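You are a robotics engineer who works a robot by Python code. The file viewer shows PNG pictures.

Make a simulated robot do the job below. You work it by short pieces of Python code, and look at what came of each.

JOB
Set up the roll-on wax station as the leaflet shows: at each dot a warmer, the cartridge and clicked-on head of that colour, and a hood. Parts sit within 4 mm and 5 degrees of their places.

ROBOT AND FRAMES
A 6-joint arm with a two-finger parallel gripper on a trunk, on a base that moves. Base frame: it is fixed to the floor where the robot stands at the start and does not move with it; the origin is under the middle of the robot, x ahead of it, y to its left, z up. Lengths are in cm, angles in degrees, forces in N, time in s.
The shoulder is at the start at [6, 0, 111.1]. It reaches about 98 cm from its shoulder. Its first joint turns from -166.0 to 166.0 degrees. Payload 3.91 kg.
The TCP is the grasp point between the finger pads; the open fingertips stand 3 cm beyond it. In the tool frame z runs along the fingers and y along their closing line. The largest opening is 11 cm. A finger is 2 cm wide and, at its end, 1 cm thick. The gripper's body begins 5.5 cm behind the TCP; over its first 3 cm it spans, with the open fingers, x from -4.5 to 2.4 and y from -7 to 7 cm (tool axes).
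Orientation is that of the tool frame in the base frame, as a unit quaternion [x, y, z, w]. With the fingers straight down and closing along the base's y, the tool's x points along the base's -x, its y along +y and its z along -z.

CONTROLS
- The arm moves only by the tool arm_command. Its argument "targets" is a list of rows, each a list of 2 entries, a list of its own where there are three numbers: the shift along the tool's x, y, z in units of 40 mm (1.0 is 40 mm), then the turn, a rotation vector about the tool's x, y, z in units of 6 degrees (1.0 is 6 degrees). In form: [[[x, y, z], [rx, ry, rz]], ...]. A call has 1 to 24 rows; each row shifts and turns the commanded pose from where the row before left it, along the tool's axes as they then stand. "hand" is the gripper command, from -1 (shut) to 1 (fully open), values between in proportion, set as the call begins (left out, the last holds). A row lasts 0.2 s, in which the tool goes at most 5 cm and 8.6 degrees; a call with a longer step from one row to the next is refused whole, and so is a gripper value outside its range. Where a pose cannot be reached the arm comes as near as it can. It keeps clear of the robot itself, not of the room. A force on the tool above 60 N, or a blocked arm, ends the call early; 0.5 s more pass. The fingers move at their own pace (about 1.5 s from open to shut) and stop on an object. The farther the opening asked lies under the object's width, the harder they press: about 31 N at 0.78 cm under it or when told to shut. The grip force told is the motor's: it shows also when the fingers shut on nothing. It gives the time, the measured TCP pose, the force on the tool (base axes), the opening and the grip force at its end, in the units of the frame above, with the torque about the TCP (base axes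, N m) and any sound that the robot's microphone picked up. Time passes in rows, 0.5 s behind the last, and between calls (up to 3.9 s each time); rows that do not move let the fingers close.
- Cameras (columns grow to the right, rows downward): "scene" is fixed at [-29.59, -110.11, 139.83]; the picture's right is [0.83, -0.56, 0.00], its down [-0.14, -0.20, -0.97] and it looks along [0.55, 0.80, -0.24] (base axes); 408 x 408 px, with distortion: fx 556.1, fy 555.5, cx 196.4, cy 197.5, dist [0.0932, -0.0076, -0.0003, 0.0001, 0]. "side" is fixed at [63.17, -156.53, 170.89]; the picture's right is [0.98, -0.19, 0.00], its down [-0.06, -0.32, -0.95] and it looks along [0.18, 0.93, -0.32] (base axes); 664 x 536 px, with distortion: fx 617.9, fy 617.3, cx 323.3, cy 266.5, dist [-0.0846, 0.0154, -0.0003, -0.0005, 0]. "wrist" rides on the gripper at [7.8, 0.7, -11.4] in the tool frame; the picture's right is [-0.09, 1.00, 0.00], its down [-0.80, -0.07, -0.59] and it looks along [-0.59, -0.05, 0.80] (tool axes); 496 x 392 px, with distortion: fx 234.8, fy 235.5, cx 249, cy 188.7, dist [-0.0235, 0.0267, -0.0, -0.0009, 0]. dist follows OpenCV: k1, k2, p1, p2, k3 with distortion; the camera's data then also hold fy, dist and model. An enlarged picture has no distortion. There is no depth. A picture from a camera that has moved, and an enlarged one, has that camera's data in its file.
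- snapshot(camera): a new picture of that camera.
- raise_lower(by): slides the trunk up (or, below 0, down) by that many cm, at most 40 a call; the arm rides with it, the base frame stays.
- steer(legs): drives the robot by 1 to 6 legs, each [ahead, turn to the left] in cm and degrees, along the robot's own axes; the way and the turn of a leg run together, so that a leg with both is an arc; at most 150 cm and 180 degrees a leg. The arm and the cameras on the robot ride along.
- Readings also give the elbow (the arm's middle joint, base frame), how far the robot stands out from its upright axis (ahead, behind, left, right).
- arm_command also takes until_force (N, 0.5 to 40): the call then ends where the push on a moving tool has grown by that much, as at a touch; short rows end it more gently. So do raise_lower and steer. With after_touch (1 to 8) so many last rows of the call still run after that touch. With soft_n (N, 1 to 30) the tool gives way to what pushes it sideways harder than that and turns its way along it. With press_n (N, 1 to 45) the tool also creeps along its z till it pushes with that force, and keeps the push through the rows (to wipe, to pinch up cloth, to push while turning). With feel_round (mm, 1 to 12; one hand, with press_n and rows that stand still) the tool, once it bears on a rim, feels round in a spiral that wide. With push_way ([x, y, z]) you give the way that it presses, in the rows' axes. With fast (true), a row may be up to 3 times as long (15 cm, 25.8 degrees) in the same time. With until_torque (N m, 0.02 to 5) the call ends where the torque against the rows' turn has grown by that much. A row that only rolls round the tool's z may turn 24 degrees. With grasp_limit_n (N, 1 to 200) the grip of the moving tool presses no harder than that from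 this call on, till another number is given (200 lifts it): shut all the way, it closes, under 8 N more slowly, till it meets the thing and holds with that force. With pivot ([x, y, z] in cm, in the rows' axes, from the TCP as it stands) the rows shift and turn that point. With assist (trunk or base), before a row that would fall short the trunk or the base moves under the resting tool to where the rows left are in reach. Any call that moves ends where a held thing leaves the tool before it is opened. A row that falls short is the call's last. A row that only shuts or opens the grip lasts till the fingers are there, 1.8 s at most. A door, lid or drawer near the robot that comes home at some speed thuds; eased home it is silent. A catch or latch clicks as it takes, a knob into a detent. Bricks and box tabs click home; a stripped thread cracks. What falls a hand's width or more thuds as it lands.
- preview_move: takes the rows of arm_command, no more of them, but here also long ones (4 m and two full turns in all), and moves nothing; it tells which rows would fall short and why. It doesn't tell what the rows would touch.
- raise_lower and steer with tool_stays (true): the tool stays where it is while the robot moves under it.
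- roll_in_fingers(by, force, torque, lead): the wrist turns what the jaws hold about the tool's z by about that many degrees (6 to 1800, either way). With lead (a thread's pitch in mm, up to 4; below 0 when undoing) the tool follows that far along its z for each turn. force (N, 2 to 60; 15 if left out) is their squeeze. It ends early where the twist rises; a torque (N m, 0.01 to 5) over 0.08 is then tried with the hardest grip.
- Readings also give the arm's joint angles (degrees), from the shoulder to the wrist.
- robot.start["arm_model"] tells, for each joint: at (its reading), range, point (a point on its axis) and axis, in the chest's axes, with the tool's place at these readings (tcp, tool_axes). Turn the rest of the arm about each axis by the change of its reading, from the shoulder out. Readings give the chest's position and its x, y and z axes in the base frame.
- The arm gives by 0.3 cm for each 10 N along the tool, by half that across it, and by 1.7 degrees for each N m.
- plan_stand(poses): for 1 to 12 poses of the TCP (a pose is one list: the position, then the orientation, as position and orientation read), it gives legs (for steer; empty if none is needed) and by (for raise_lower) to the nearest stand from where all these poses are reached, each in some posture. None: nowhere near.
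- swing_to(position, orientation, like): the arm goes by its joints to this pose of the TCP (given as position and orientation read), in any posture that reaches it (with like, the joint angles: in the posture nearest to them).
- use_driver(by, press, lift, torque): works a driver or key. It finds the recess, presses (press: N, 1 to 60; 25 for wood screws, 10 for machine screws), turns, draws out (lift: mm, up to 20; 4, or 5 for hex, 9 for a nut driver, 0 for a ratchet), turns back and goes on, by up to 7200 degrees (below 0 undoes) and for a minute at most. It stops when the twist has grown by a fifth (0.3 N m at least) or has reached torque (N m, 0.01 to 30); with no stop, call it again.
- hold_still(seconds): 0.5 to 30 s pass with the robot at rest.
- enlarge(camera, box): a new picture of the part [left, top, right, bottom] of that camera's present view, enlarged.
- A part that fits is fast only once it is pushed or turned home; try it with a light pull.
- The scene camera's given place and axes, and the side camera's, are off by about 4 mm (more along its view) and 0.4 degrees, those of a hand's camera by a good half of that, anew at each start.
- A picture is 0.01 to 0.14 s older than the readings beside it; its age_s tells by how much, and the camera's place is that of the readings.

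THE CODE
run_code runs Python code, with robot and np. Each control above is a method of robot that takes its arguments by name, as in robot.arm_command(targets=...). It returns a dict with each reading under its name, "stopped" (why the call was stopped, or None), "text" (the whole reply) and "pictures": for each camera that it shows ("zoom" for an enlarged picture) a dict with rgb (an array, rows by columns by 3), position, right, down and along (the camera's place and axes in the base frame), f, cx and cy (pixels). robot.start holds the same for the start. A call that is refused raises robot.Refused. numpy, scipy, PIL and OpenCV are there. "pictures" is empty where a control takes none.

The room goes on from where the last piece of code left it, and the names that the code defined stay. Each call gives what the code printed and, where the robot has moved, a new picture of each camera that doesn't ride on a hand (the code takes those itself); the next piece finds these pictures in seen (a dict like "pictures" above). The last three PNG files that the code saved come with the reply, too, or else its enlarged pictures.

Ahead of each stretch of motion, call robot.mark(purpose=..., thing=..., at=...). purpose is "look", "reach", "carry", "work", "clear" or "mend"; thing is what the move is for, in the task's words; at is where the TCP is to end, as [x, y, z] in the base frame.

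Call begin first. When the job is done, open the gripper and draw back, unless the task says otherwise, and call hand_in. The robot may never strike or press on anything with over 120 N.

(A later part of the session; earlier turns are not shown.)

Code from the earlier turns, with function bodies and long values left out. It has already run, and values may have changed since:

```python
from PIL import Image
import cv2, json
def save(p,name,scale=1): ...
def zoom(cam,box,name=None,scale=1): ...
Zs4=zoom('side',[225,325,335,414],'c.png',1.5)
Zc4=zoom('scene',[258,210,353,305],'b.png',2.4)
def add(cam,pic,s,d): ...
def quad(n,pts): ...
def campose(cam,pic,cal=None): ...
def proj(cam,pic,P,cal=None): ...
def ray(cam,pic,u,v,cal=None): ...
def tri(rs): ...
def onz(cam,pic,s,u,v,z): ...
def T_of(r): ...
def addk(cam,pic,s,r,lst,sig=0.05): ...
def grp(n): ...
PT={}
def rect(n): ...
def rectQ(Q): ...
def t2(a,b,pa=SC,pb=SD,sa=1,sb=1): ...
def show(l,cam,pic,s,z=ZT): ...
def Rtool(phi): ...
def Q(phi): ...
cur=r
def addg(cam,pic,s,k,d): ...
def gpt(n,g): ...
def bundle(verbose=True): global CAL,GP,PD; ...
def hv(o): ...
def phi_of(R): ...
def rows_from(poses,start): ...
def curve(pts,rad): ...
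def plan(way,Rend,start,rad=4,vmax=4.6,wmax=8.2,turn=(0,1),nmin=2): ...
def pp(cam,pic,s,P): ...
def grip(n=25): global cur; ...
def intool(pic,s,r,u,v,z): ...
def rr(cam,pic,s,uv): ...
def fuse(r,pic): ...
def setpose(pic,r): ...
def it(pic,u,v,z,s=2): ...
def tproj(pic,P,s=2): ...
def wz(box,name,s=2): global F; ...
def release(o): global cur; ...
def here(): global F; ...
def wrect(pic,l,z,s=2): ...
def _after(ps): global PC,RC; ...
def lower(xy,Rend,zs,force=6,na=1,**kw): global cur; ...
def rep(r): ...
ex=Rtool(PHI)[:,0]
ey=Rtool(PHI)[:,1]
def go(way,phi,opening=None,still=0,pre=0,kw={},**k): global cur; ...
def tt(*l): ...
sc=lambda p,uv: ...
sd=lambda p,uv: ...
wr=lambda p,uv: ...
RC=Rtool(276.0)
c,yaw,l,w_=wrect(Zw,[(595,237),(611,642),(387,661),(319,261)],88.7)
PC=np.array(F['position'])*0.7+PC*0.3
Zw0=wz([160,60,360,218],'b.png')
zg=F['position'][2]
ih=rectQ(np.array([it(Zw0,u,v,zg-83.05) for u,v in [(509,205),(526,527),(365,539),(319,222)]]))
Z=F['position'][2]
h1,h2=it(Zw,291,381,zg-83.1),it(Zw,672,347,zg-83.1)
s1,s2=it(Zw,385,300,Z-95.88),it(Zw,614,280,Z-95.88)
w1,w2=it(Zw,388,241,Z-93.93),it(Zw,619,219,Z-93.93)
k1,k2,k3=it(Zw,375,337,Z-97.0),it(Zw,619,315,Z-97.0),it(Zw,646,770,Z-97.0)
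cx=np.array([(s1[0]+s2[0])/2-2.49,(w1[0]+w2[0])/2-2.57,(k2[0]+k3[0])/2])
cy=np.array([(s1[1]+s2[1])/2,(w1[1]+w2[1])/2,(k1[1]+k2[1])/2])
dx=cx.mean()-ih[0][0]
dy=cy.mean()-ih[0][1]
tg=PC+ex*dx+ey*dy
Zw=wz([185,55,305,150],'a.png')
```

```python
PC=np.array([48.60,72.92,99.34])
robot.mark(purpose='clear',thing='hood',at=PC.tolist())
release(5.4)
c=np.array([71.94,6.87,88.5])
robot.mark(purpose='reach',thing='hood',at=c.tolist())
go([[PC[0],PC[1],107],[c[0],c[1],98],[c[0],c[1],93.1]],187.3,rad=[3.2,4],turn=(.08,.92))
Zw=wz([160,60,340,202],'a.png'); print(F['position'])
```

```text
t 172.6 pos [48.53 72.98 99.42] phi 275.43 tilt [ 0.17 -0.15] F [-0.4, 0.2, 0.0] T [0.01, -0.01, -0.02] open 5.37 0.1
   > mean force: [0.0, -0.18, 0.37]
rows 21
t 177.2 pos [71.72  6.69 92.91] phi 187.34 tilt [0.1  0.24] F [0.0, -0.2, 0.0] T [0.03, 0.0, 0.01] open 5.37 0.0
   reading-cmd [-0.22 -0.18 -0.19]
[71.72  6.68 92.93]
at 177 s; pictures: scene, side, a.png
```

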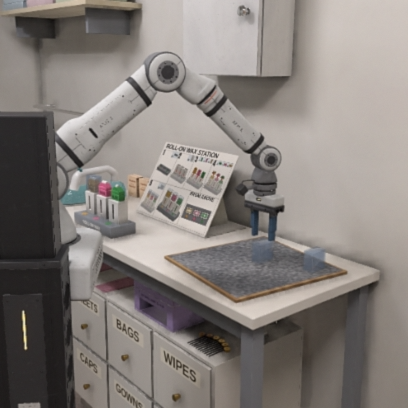

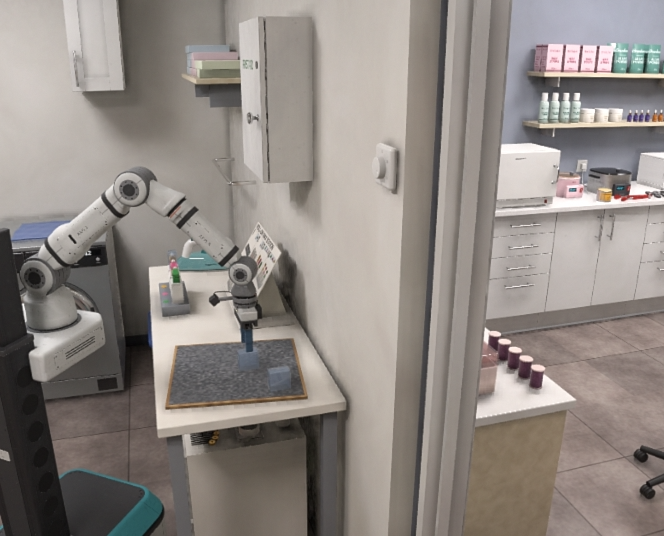

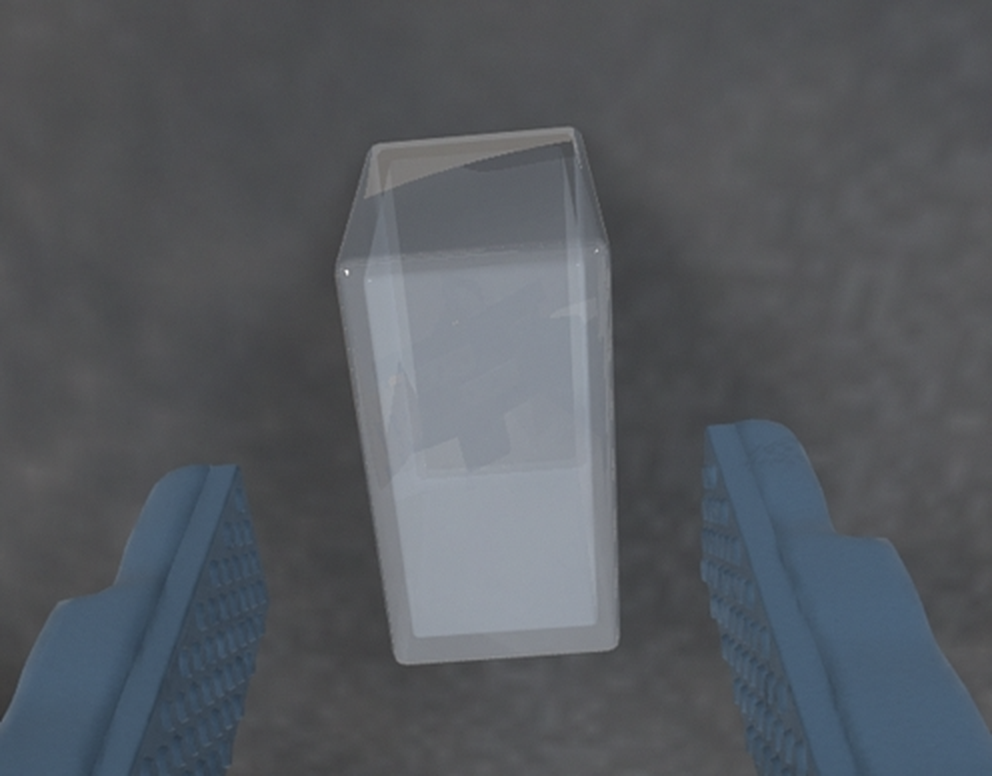

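```python
c,yaw,l,w_=wrect(Zw,[(610,244),(620,650),(396,666),(334,267)],88.7); print(c,yaw,l,w_)
off=PC-np.array(F['position'])
robot.mark(purpose='reach',thing='hood',at=[c[0],c[1],88.5])
go([np.array([c[0],c[1],88.5])+off],yaw+180,nmin=4,turn=(0,.6))
grip(12)
Zw0=wz([160,60,360,218],'b.png'); print(F['position']); zg=F['position'][2]
assert 3.1<cur['opening']<3.5
tg=np.array([49.43,64.98,0])
robot.mark(purpose='carry',thing='hood',at=[tg[0],tg[1],99.4])
go([[PC[0],PC[1],100],[tg[0],tg[1],109],[tg[0],tg[1],105.3]],275.8,rad=[6,3.2],turn=(.06,.9),still=1)
Zw=wz([185,55,305,150],'a.png'); print(F['position'],np.degrees(T_of(F)[1][:2,2]))
```

```text
[71.8   6.87 88.7 ] 7.1 5.77 3.25
rows 4
t 178.4 pos [71.81  6.99 88.5 ] phi 186.99 tilt [0.33 0.25] F [-0.1, -0.5, -0.4] T [-0.02, -0.05, -0.02] open 5.37 0.1
   reading-cmd [-0.21 -0.06 -0.17]
t 180.0 pos [71.8   6.98 88.61] phi 186.99 tilt [0.33 0.25] F [0.8, -0.9, -0.2] T [0.01, -0.01, 0.02] open 3.29 12.3
   > mean force: [0.16, 0.1, 0.33]
[71.86  6.99 88.56]
rows 21
t 184.4 pos [ 49.49  65.15 105.3 ] phi 275.75 tilt [ 0.02 -0.32] F [0.3, -0.9, -0.1] T [0.01, -0.02, 0.01] open 3.29 11.8
   reading-cmd [0.06 0.17 0.  ]
[ 49.44  65.13 105.28] [ 0.03 -0.25]
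at 184 s; pictures: scene, side, b.png, a.png
```

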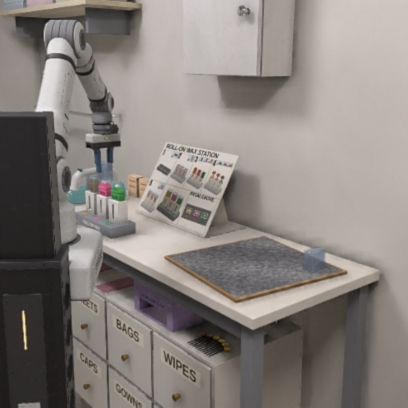

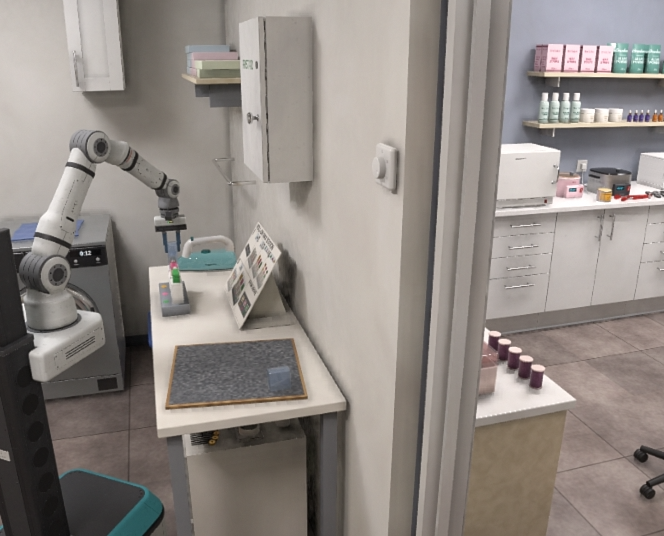

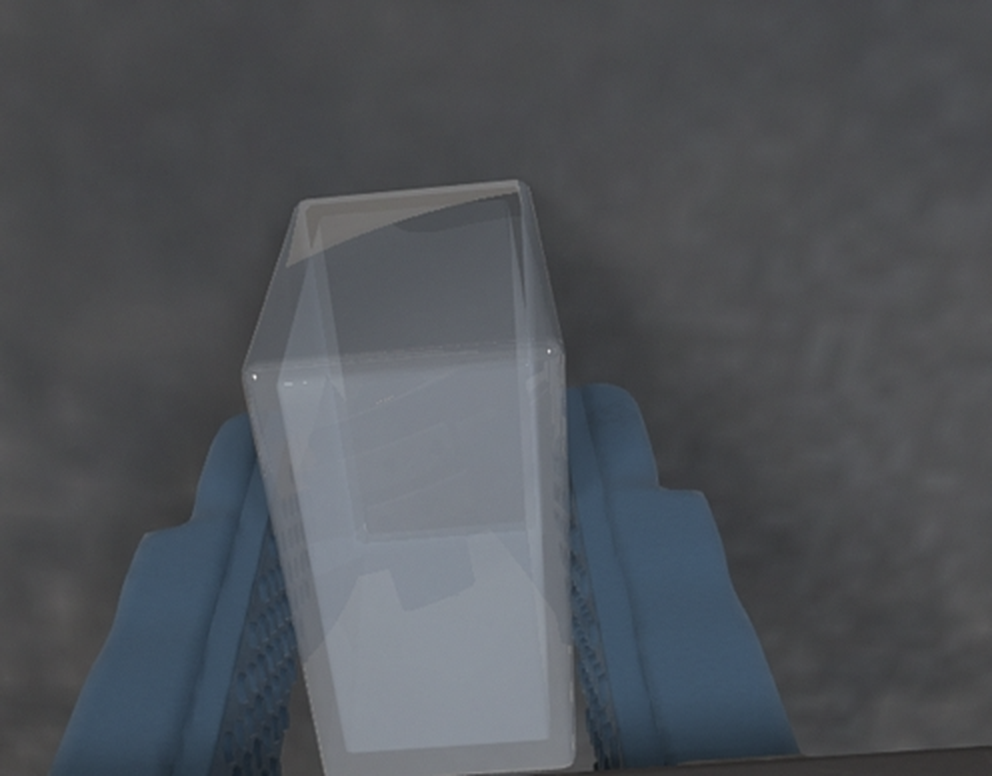

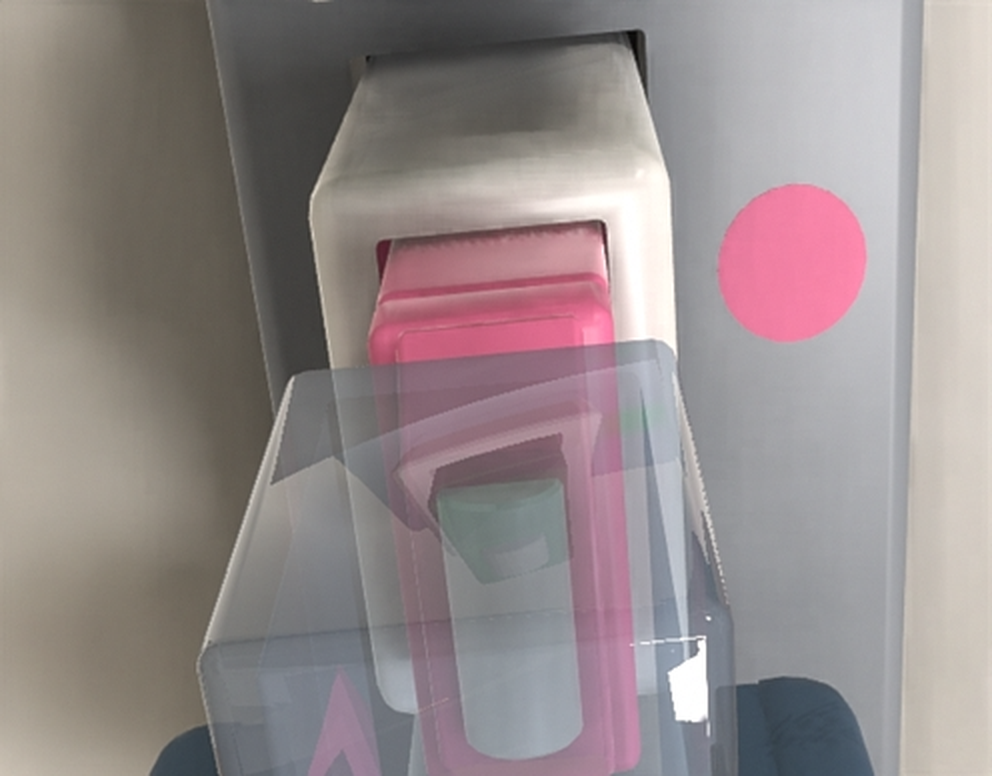

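```python
Z=F['position'][2]
h1,h2=it(Zw,291,374,zg-83.1),it(Zw,672,339,zg-83.1)
s1,s2=it(Zw,378,297,Z-95.88),it(Zw,609,276,Z-95.88); w1,w2=it(Zw,375,241,Z-93.93),it(Zw,607,219,Z-93.93); k1,k2,k3=it(Zw,368,333,Z-97.0),it(Zw,613,310,Z-97.0),it(Zw,641,767,Z-97.0)
cx=np.array([(s1[0]+s2[0])/2-2.49,(w1[0]+w2[0])/2-2.57,(k2[0]+k3[0])/2]); cy=np.array([(s1[1]+s2[1])/2,(w1[1]+w2[1])/2,(k1[1]+k2[1])/2]); print(h1,h2,cx,cy)
dx=cx.mean()-((h1[0]+h2[0])/2-2.9); dy=cy.mean()-(h1[1]+h2[1])/2; print(dx,dy)
assert abs(dx)<.3 and abs(dy)<.3
tg=PC+ex*dx+ey*dy
lower(tg,275.8,[104.85,104.4,103.95,103.5,103.05,102.7,102.4,102.1,101.65,101.2,100.75,100.3,99.9,99.65,99.5,99.35,99.2,99.05,98.9,98.75,98.6],force=5)
Zc=zoom('scene',[68,150,136,218],'c.png',2.4)
Zw=wz([185,55,305,150],'a.png'); print(F['position'])
Qt=np.array([t2(u,v,Zc4,Zs4,2.4,1.5)[0] for u,v in zip([(476,416),(605,372),(700,404),(572,449)],[(382,390),(566,361),(595,406),(407,433)])]); H3=rectQ(Qt); print(H3)
```

```text
[ 2.95 -1.59  5.46] [2.96 1.61 5.46] [0.05 0.08 0.05] [ 0.02 -0.03 -0.  ]
0.0028929303554573807 -0.010308852772767385
t 188.6 pos [49.52 64.96 99.51] phi 275.68 tilt [-0.08  0.08] F [0.0, -0.2, 1.4] T [0.03, 0.01, -0.01] open 3.29 12.3
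   > stopped in row 18: the force on the tool changed by as much as was asked; the commanded pose now lies on the row's line, as far along as the tool got
   !! stopped
   reading-cmd [ 0.08 -0.02  0.  ]
[49.52 65.02 99.49]
(array([79.41, -6.38, 88.76]), 9.3, 5.92, 3.07)
at 189 s; pictures: scene, side, c.png, a.png
```

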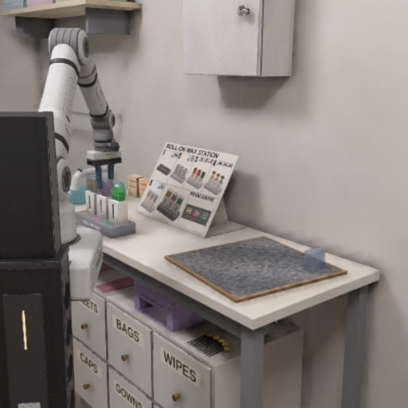

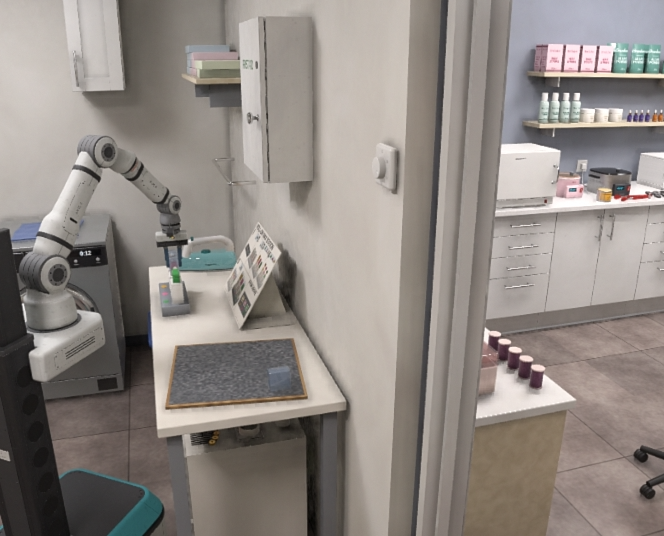

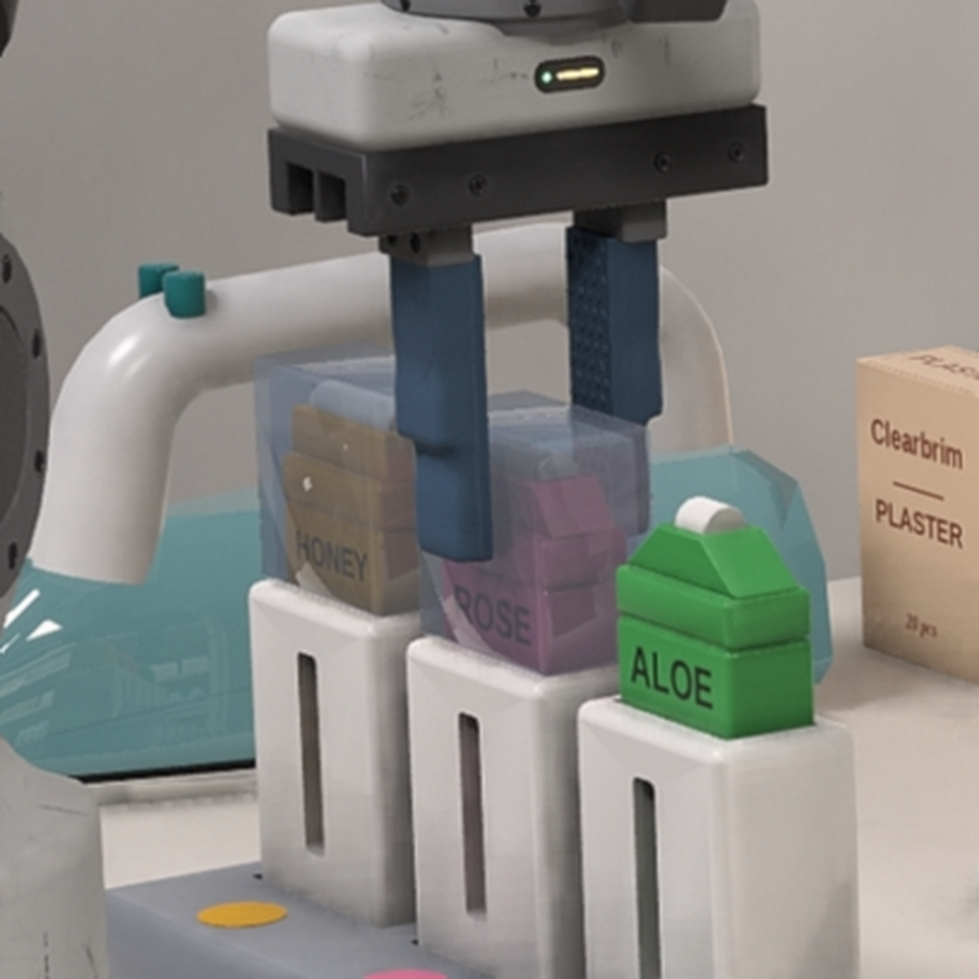

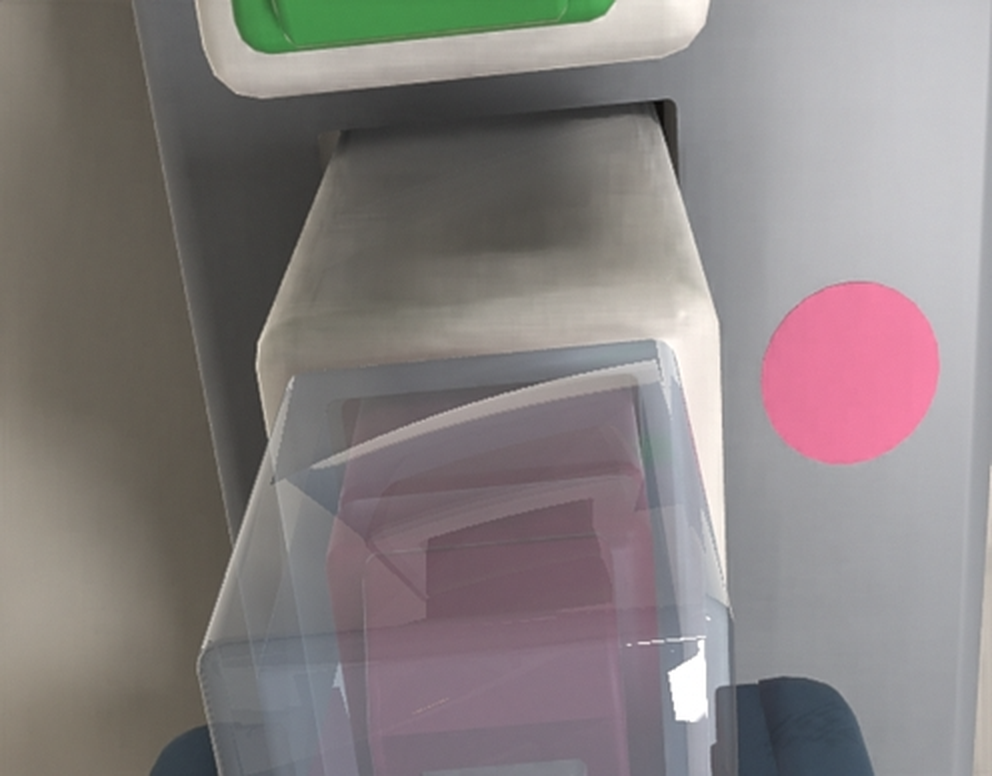

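```python
PC=np.array([49.47,65.02,99.42])
robot.mark(purpose='clear',thing='hood',at=PC.tolist())
release(5.4)
c=H3[0]
robot.mark(purpose='reach',thing='hood',at=[c[0],c[1],88.5])
go([[PC[0],PC[1],107],[c[0]+.15,c[1]+.1,98],[c[0]+.15,c[1]+.1,93.2]],189.3,rad=[3.2,4],turn=(.08,.92))
Zw=wz([160,60,340,202],'a.png'); print(F['position'])
```

```text
t 189.1 pos [49.52 64.97 99.47] phi 275.68 tilt [-0.25  0.07] F [0.0, 0.1, -0.3] T [-0.01, 0.01, -0.02] open 5.38 0.1
   > mean force: [-0.03, 0.13, 0.25]
rows 23
t 194.3 pos [79.4  -6.35 93.11] phi 189.06 tilt [0.1  0.24] F [-0.1, 0.1, -0.4] T [0.0, -0.02, 0.03] open 5.38 0.1
   reading-cmd [-0.16 -0.07 -0.09]
[79.27 -6.39 93.08]
at 194 s; pictures: scene, side, a.png
```

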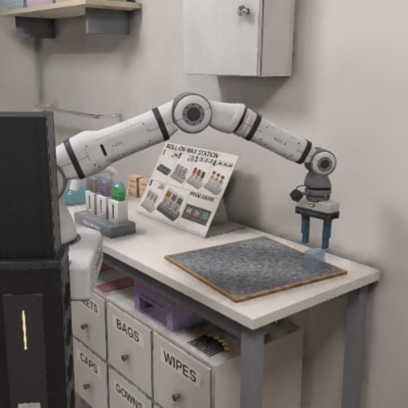

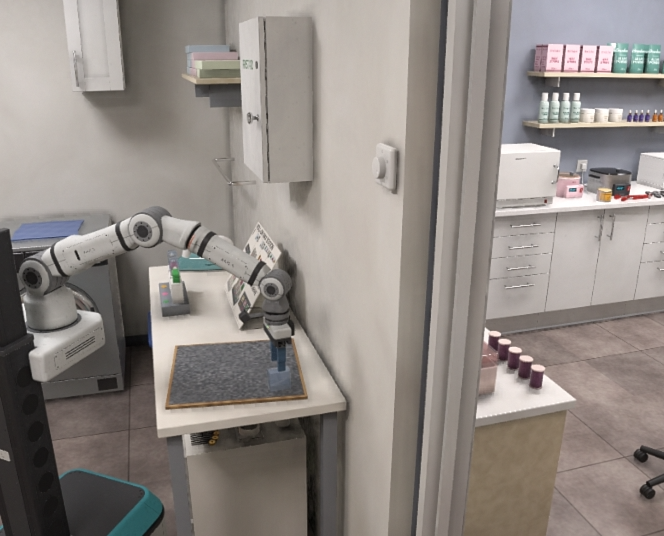

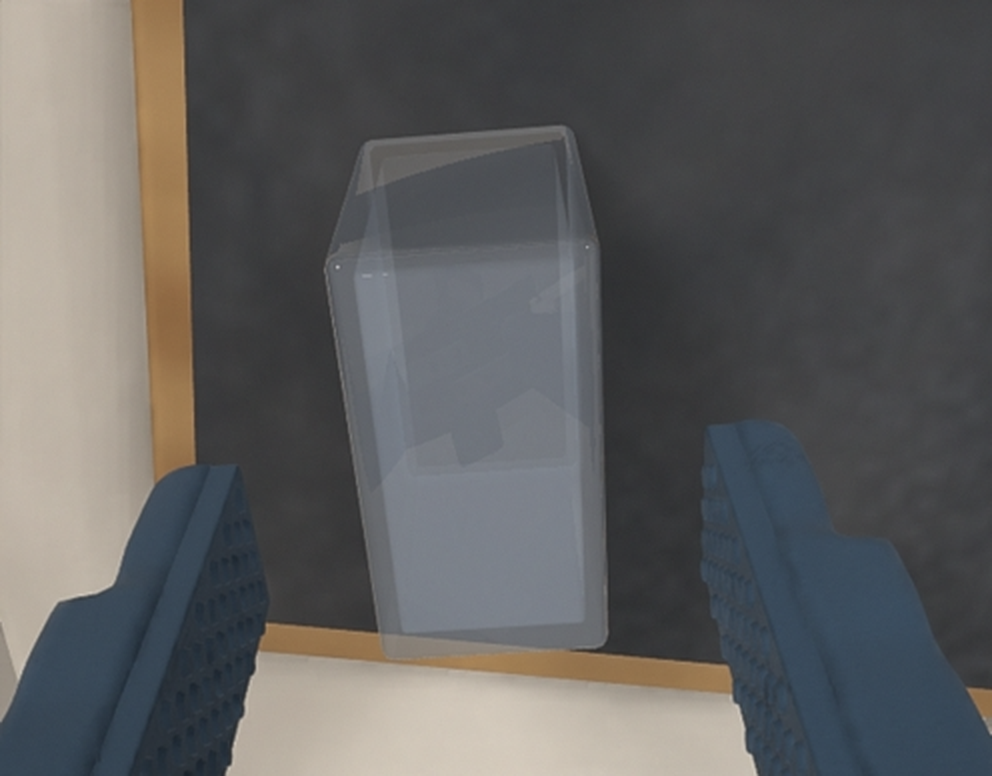

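```python
c,yaw,l,w_=wrect(Zw,[(600,241),(608,646),(384,659),(324,262)],88.7); print(c,yaw,l,w_)
off=PC-np.array(F['position'])
robot.mark(purpose='reach',thing='hood',at=[c[0],c[1],88.5])
go([np.array([c[0],c[1],88.5])+off],yaw+180,nmin=4,turn=(0,.6))
grip(12)
Zw0=wz([160,60,360,218],'b.png'); print(F['position']); zg=F['position'][2]
assert 3.1<cur['opening']<3.5
tg=np.array([50.22,56.92,0])
robot.mark(purpose='carry',thing='hood',at=[tg[0],tg[1],99.4])
go([[PC[0],PC[1],98],[tg[0],tg[1],108.7],[tg[0],tg[1],105.3]],275.8,rad=[6,3.2],turn=(.06,.9),still=1)
Zw=wz([185,55,305,150],'a.png'); print(F['position'],np.degrees(T_of(F)[1][:2,2]))
```

```text
[79.36 -6.34 88.7 ] 8.3 5.77 3.27
rows 4
t 195.5 pos [79.4  -6.42 88.59] phi 188.26 tilt [0.1  0.24] F [0.1, 0.5, 0.6] T [-0.02, -0.01, 0.0] open 5.38 0.1
   reading-cmd [-0.24 -0.18 -0.03]
t 197.3 pos [79.41 -6.45 88.62] phi 188.26 tilt [0.1  0.24] F [-0.4, 0.8, -0.4] T [-0.02, 0.0, 0.02] open 3.26 12.4
   > mean force: [0.14, -0.01, 0.09]
[79.41 -6.43 88.55]
rows 22
t 202.1 pos [ 50.07  56.91 105.22] phi 275.75 tilt [ 0. -0.] F [-0.4, 0.5, -0.7] T [0.0, 0.02, 0.03] open 3.26 11.5
   reading-cmd [-0.15 -0.01 -0.08]
[ 50.12  56.9  105.22] [-0.04 -0.02]
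at 202 s; pictures: scene, side, b.png, a.png
```

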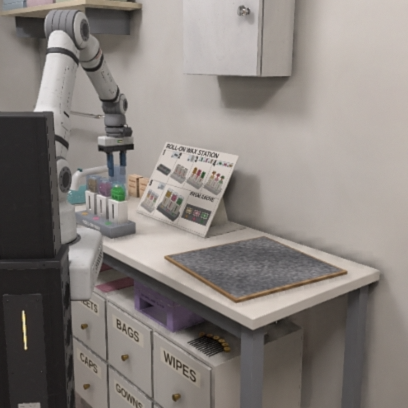

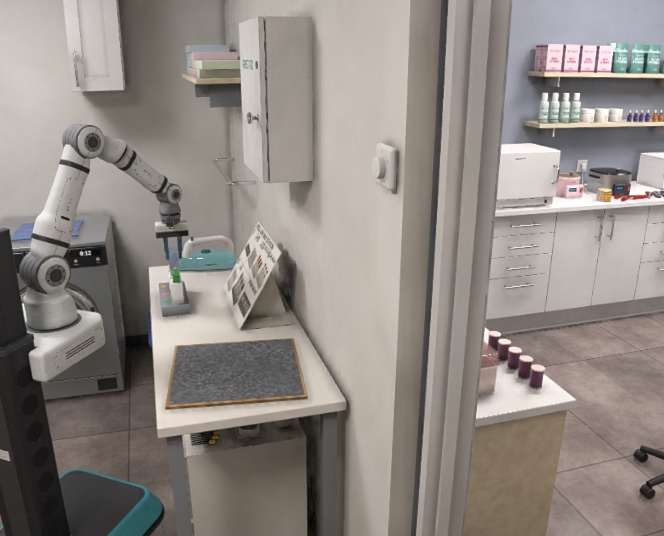

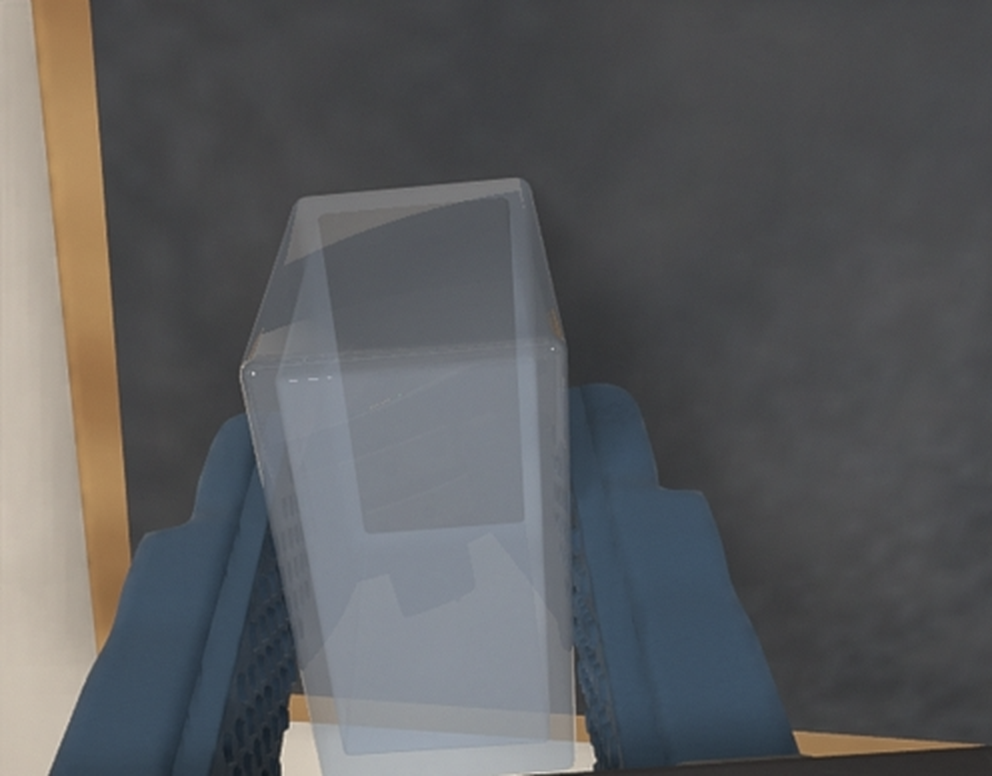

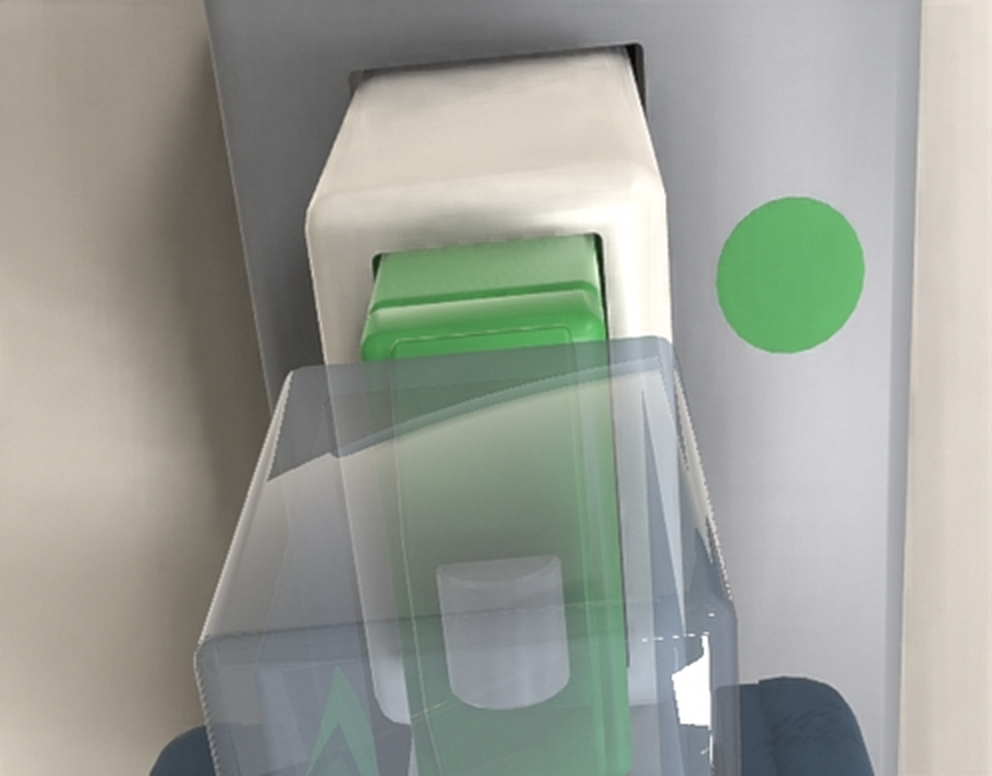

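```python
Z=F['position'][2]
h1,h2=it(Zw,288,369,zg-83.1),it(Zw,671,335,zg-83.1)
s1,s2=it(Zw,369,306,Z-95.88),it(Zw,601,284,Z-95.88); w1,w2=it(Zw,371,256,Z-93.93),it(Zw,603,232,Z-93.93); k1,k2,k3=it(Zw,360,343,Z-97.0),it(Zw,605,319,Z-97.0),it(Zw,633,773,Z-97.0)
cx=np.array([(s1[0]+s2[0])/2-2.49,(w1[0]+w2[0])/2-2.57,(k2[0]+k3[0])/2]); cy=np.array([(s1[1]+s2[1])/2,(w1[1]+w2[1])/2,(k1[1]+k2[1])/2]); print(h1,h2,cx,cy)
dx=cx.mean()-((h1[0]+h2[0])/2-2.9); dy=cy.mean()-(h1[1]+h2[1])/2; print(dx,dy)
assert abs(dx)<.3 and abs(dy)<.3
tg=PC+ex*dx+ey*dy
lower(tg,275.9,[104.85,104.4,103.95,103.5,103.05,102.7,102.4,102.1,101.65,101.2,100.75,100.3,99.9,99.65,99.5,99.35,99.2,99.05,98.9,98.75,98.6],force=5)
Zc=zoom('scene',[72,160,140,228],'c.png',2.4)
Zw=wz([185,55,305,150],'a.png'); print(F['position'])
```

```text
[ 3.   -1.61  5.45] [3.   1.6  5.45] [-0.01 -0.05  0.  ] [-0.07 -0.08 -0.08]
-0.11471251336002464 -0.07491935125755485
t 206.3 pos [50.46 56.97 99.41] phi 275.75 tilt [ 0. -0.] F [-0.2, 0.2, 1.4] T [0.0, 0.03, -0.02] open 3.26 12.3
   > stopped in row 19: the force on the tool changed by as much as was asked; the commanded pose now lies on the row's line, as far along as the tool got
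   !! stopped
   reading-cmd [ 0.18 -0.07  0.  ]
[50.39 56.99 99.39]
at 206 s; pictures: scene, side, c.png, a.png
```

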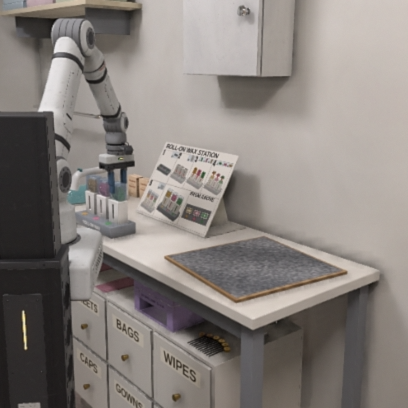

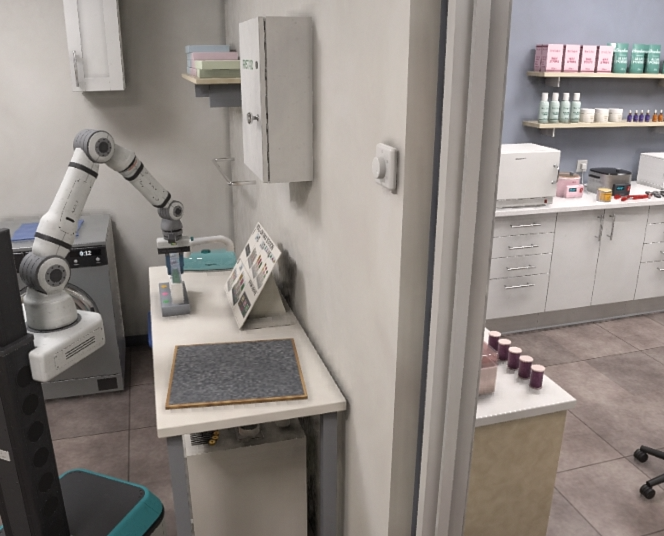

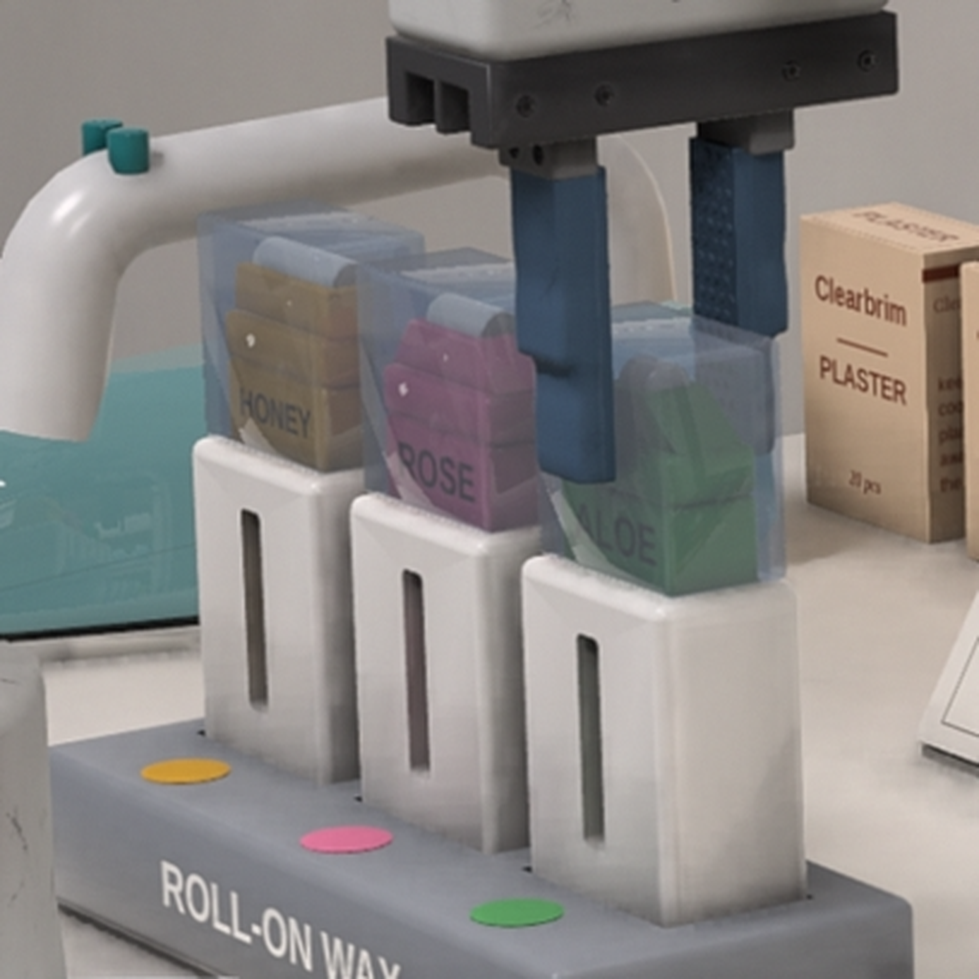

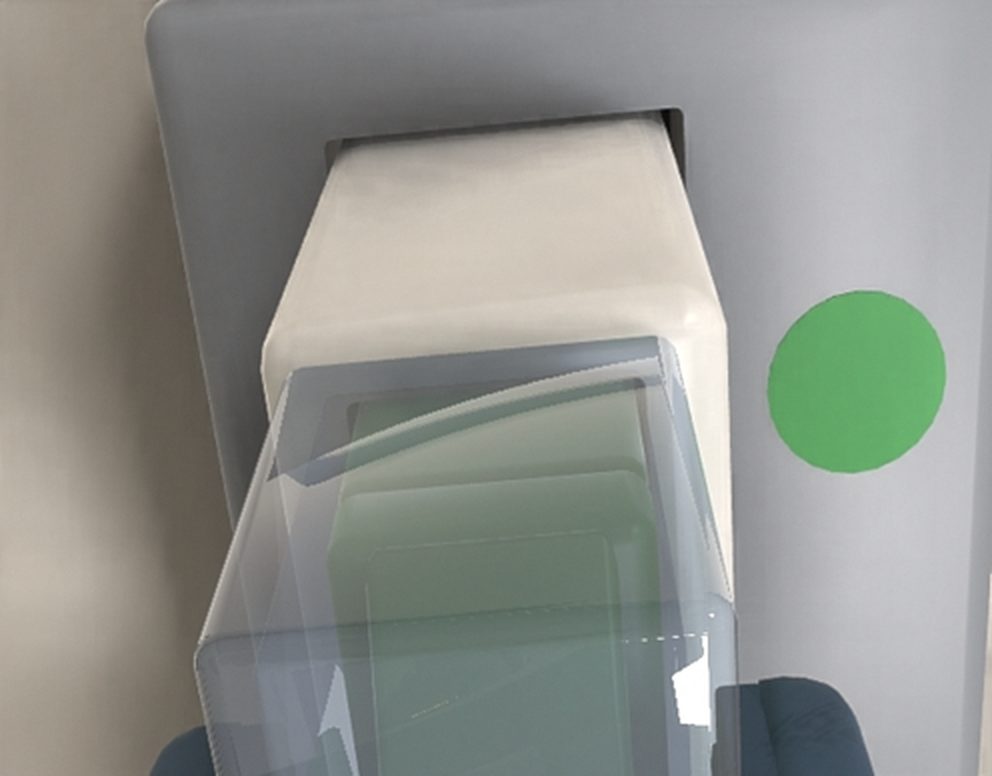

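```python
robot.mark(purpose='clear',thing='hood',at=[47,53,116])
release(6.0)
go([[PC[0],PC[1],108],[47,53,116]],275.9,opening=11,rad=3.5,vmax=3.5)
Zc14=zoom('scene',[72,165,144,237],'a.png',2.4)
Zs14=zoom('side',[125,235,235,324],'b.png',1.5)
Zw=wz([130,70,330,228],'c.png')
```

```text
t 207.0 pos [50.47 56.98 99.38] phi 275.75 tilt [ 0. -0.] F [0.1, 0.9, 0.1] T [-0.03, 0.01, 0.03] open 5.95 0.0
   > mean force: [-0.03, -0.21, 0.09]
rows 9
t 209.4 pos [ 47.02  52.97 115.83] phi 275.75 tilt [ 0. -0.] F [0.2, -0.4, -0.6] T [0.01, 0.03, -0.06] open 11.0 0.0
   reading-cmd [ 0.02 -0.03 -0.17]
at 209 s; pictures: scene, side, a.png, b.png, c.png
```

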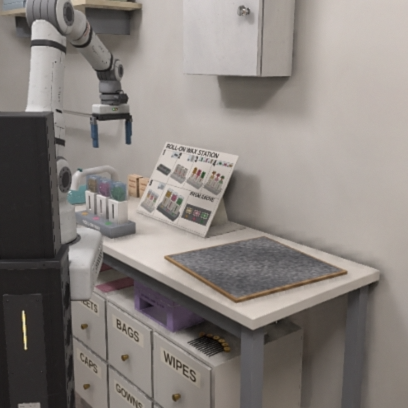

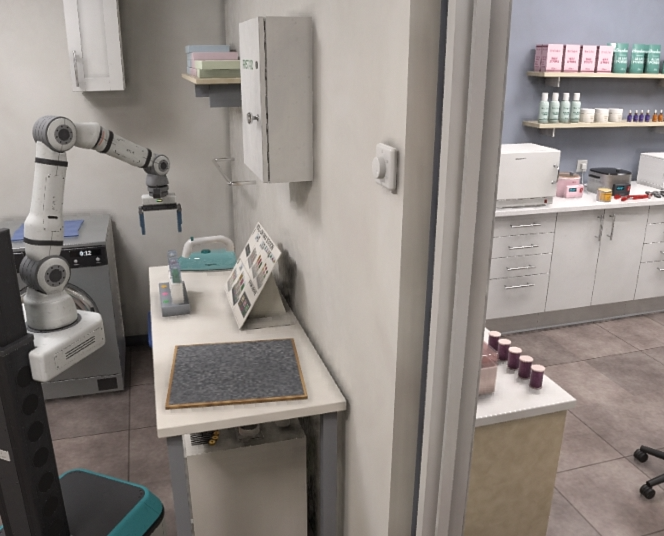

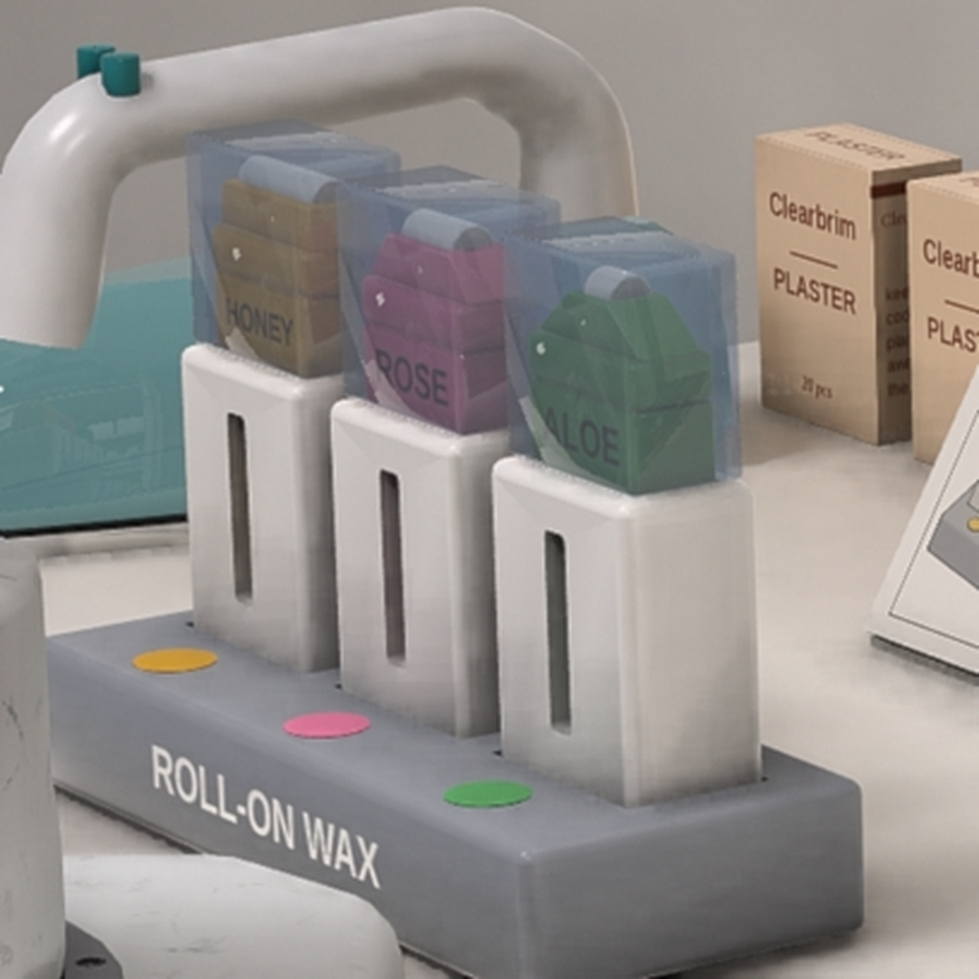

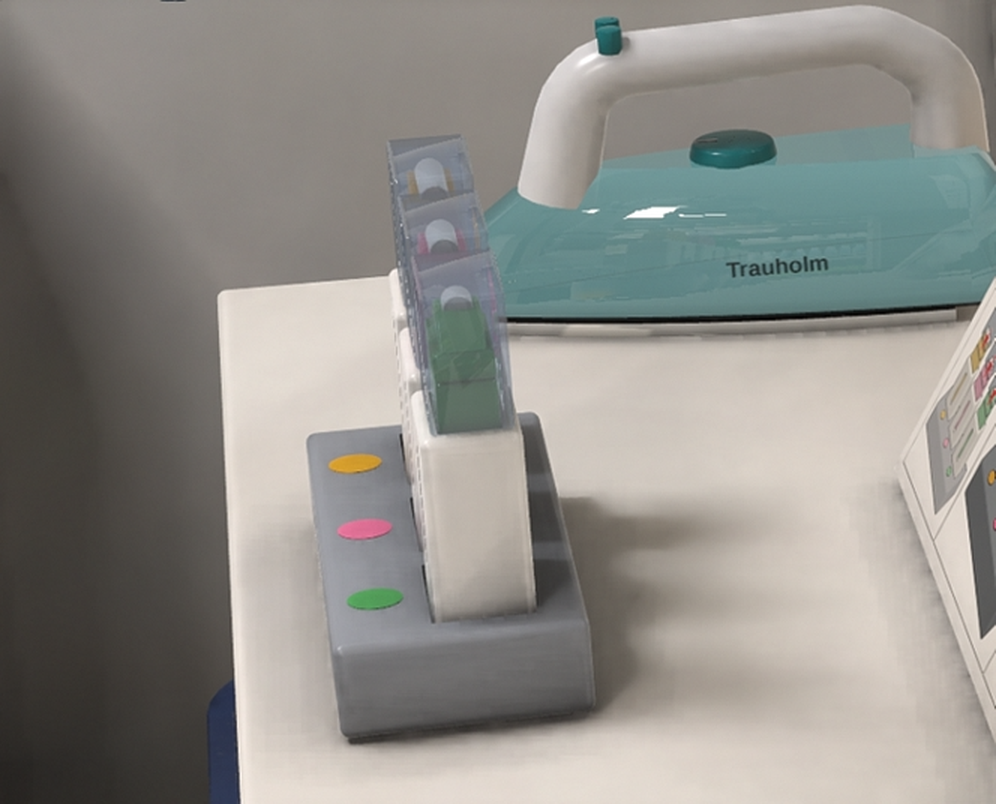

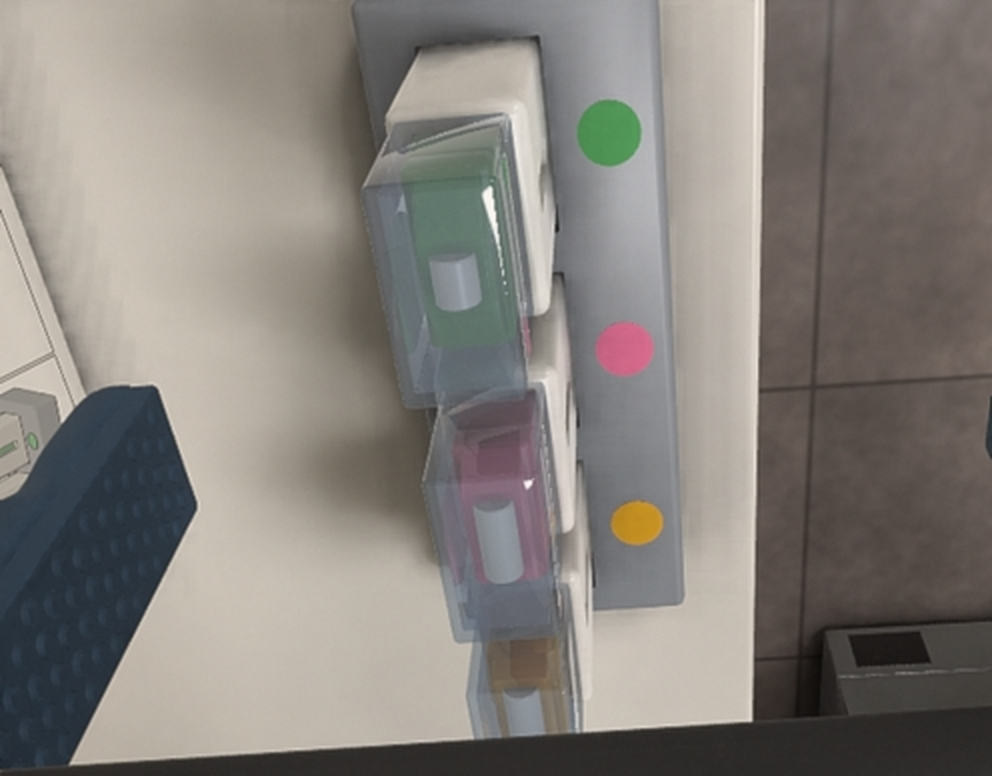

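```python
Rn=Rtool(275.7); ex,ey=Rn[:,0],Rn[:,1]
for n,a,b in [('Y',(187,134),(385,140)),('P',(334,183),(398,197)),('G',(501,233),(412,258))]:
    P,e=t2(a,b,Zc14,Zs14,2.4,1.5); c=rect('P'+n)[0]; want=np.r_[(c-ex*2.9+ey*1.65)[:2],99.65]; print(n,P,P-want,e)
print('green hood top',wrect(Zw,[(503,176),(528,402),(407,409),(362,189)],99.6),rect('PG')[:2])
print([onz('wrist',Zw,2,u,v,86.2)-PT['dot%d'%i] for i,(u,v) in enumerate([(637,523),(625,349),(609,133)])])
for cam,pic,s,name in (('scene',Zc14,2.4,'a.png'),('side',Zs14,1.5,'b.png')):
    im=cv2.resize(pic['rgb'],None,fx=s,fy=s,interpolation=cv2.INTER_CUBIC)
    for n in 'YPG':
        c=rect('P'+n)[0]
        for z in (93.95,99.65):
            q=[np.r_[(c+ex*i*2.9+ey*j*1.65)[:2],z] for i,j in ((1,1),(1,-1),(-1,-1),(-1,1))]
            cv2.polylines(im,[np.array(pp(cam,pic,s,q),np.int32)],True,(255,0,0),1,cv2.LINE_AA)
    Image.fromarray(im).save(name)
```

```text
Y [46.72 75.4  99.7 ] [ 0.04 -0.19  0.05] 0.03
P [47.57 67.83 99.56] [ 0.1   0.19 -0.09] 0.02
G [48.46 59.7  99.57] [ 0.19  0.04 -0.08] 0.06
green hood top (array([50.25, 56.93, 99.6 ]), 95.3, 5.85, 3.28) (array([50.19, 56.93, 86.2 ]), 95.7)
[array([ 0.02, -0.07, -0.01]), array([ 0.01, -0.06, -0.01]), array([ 0.01, -0.04, -0.01])]
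at 209 s; pictures: a.png, b.png
```

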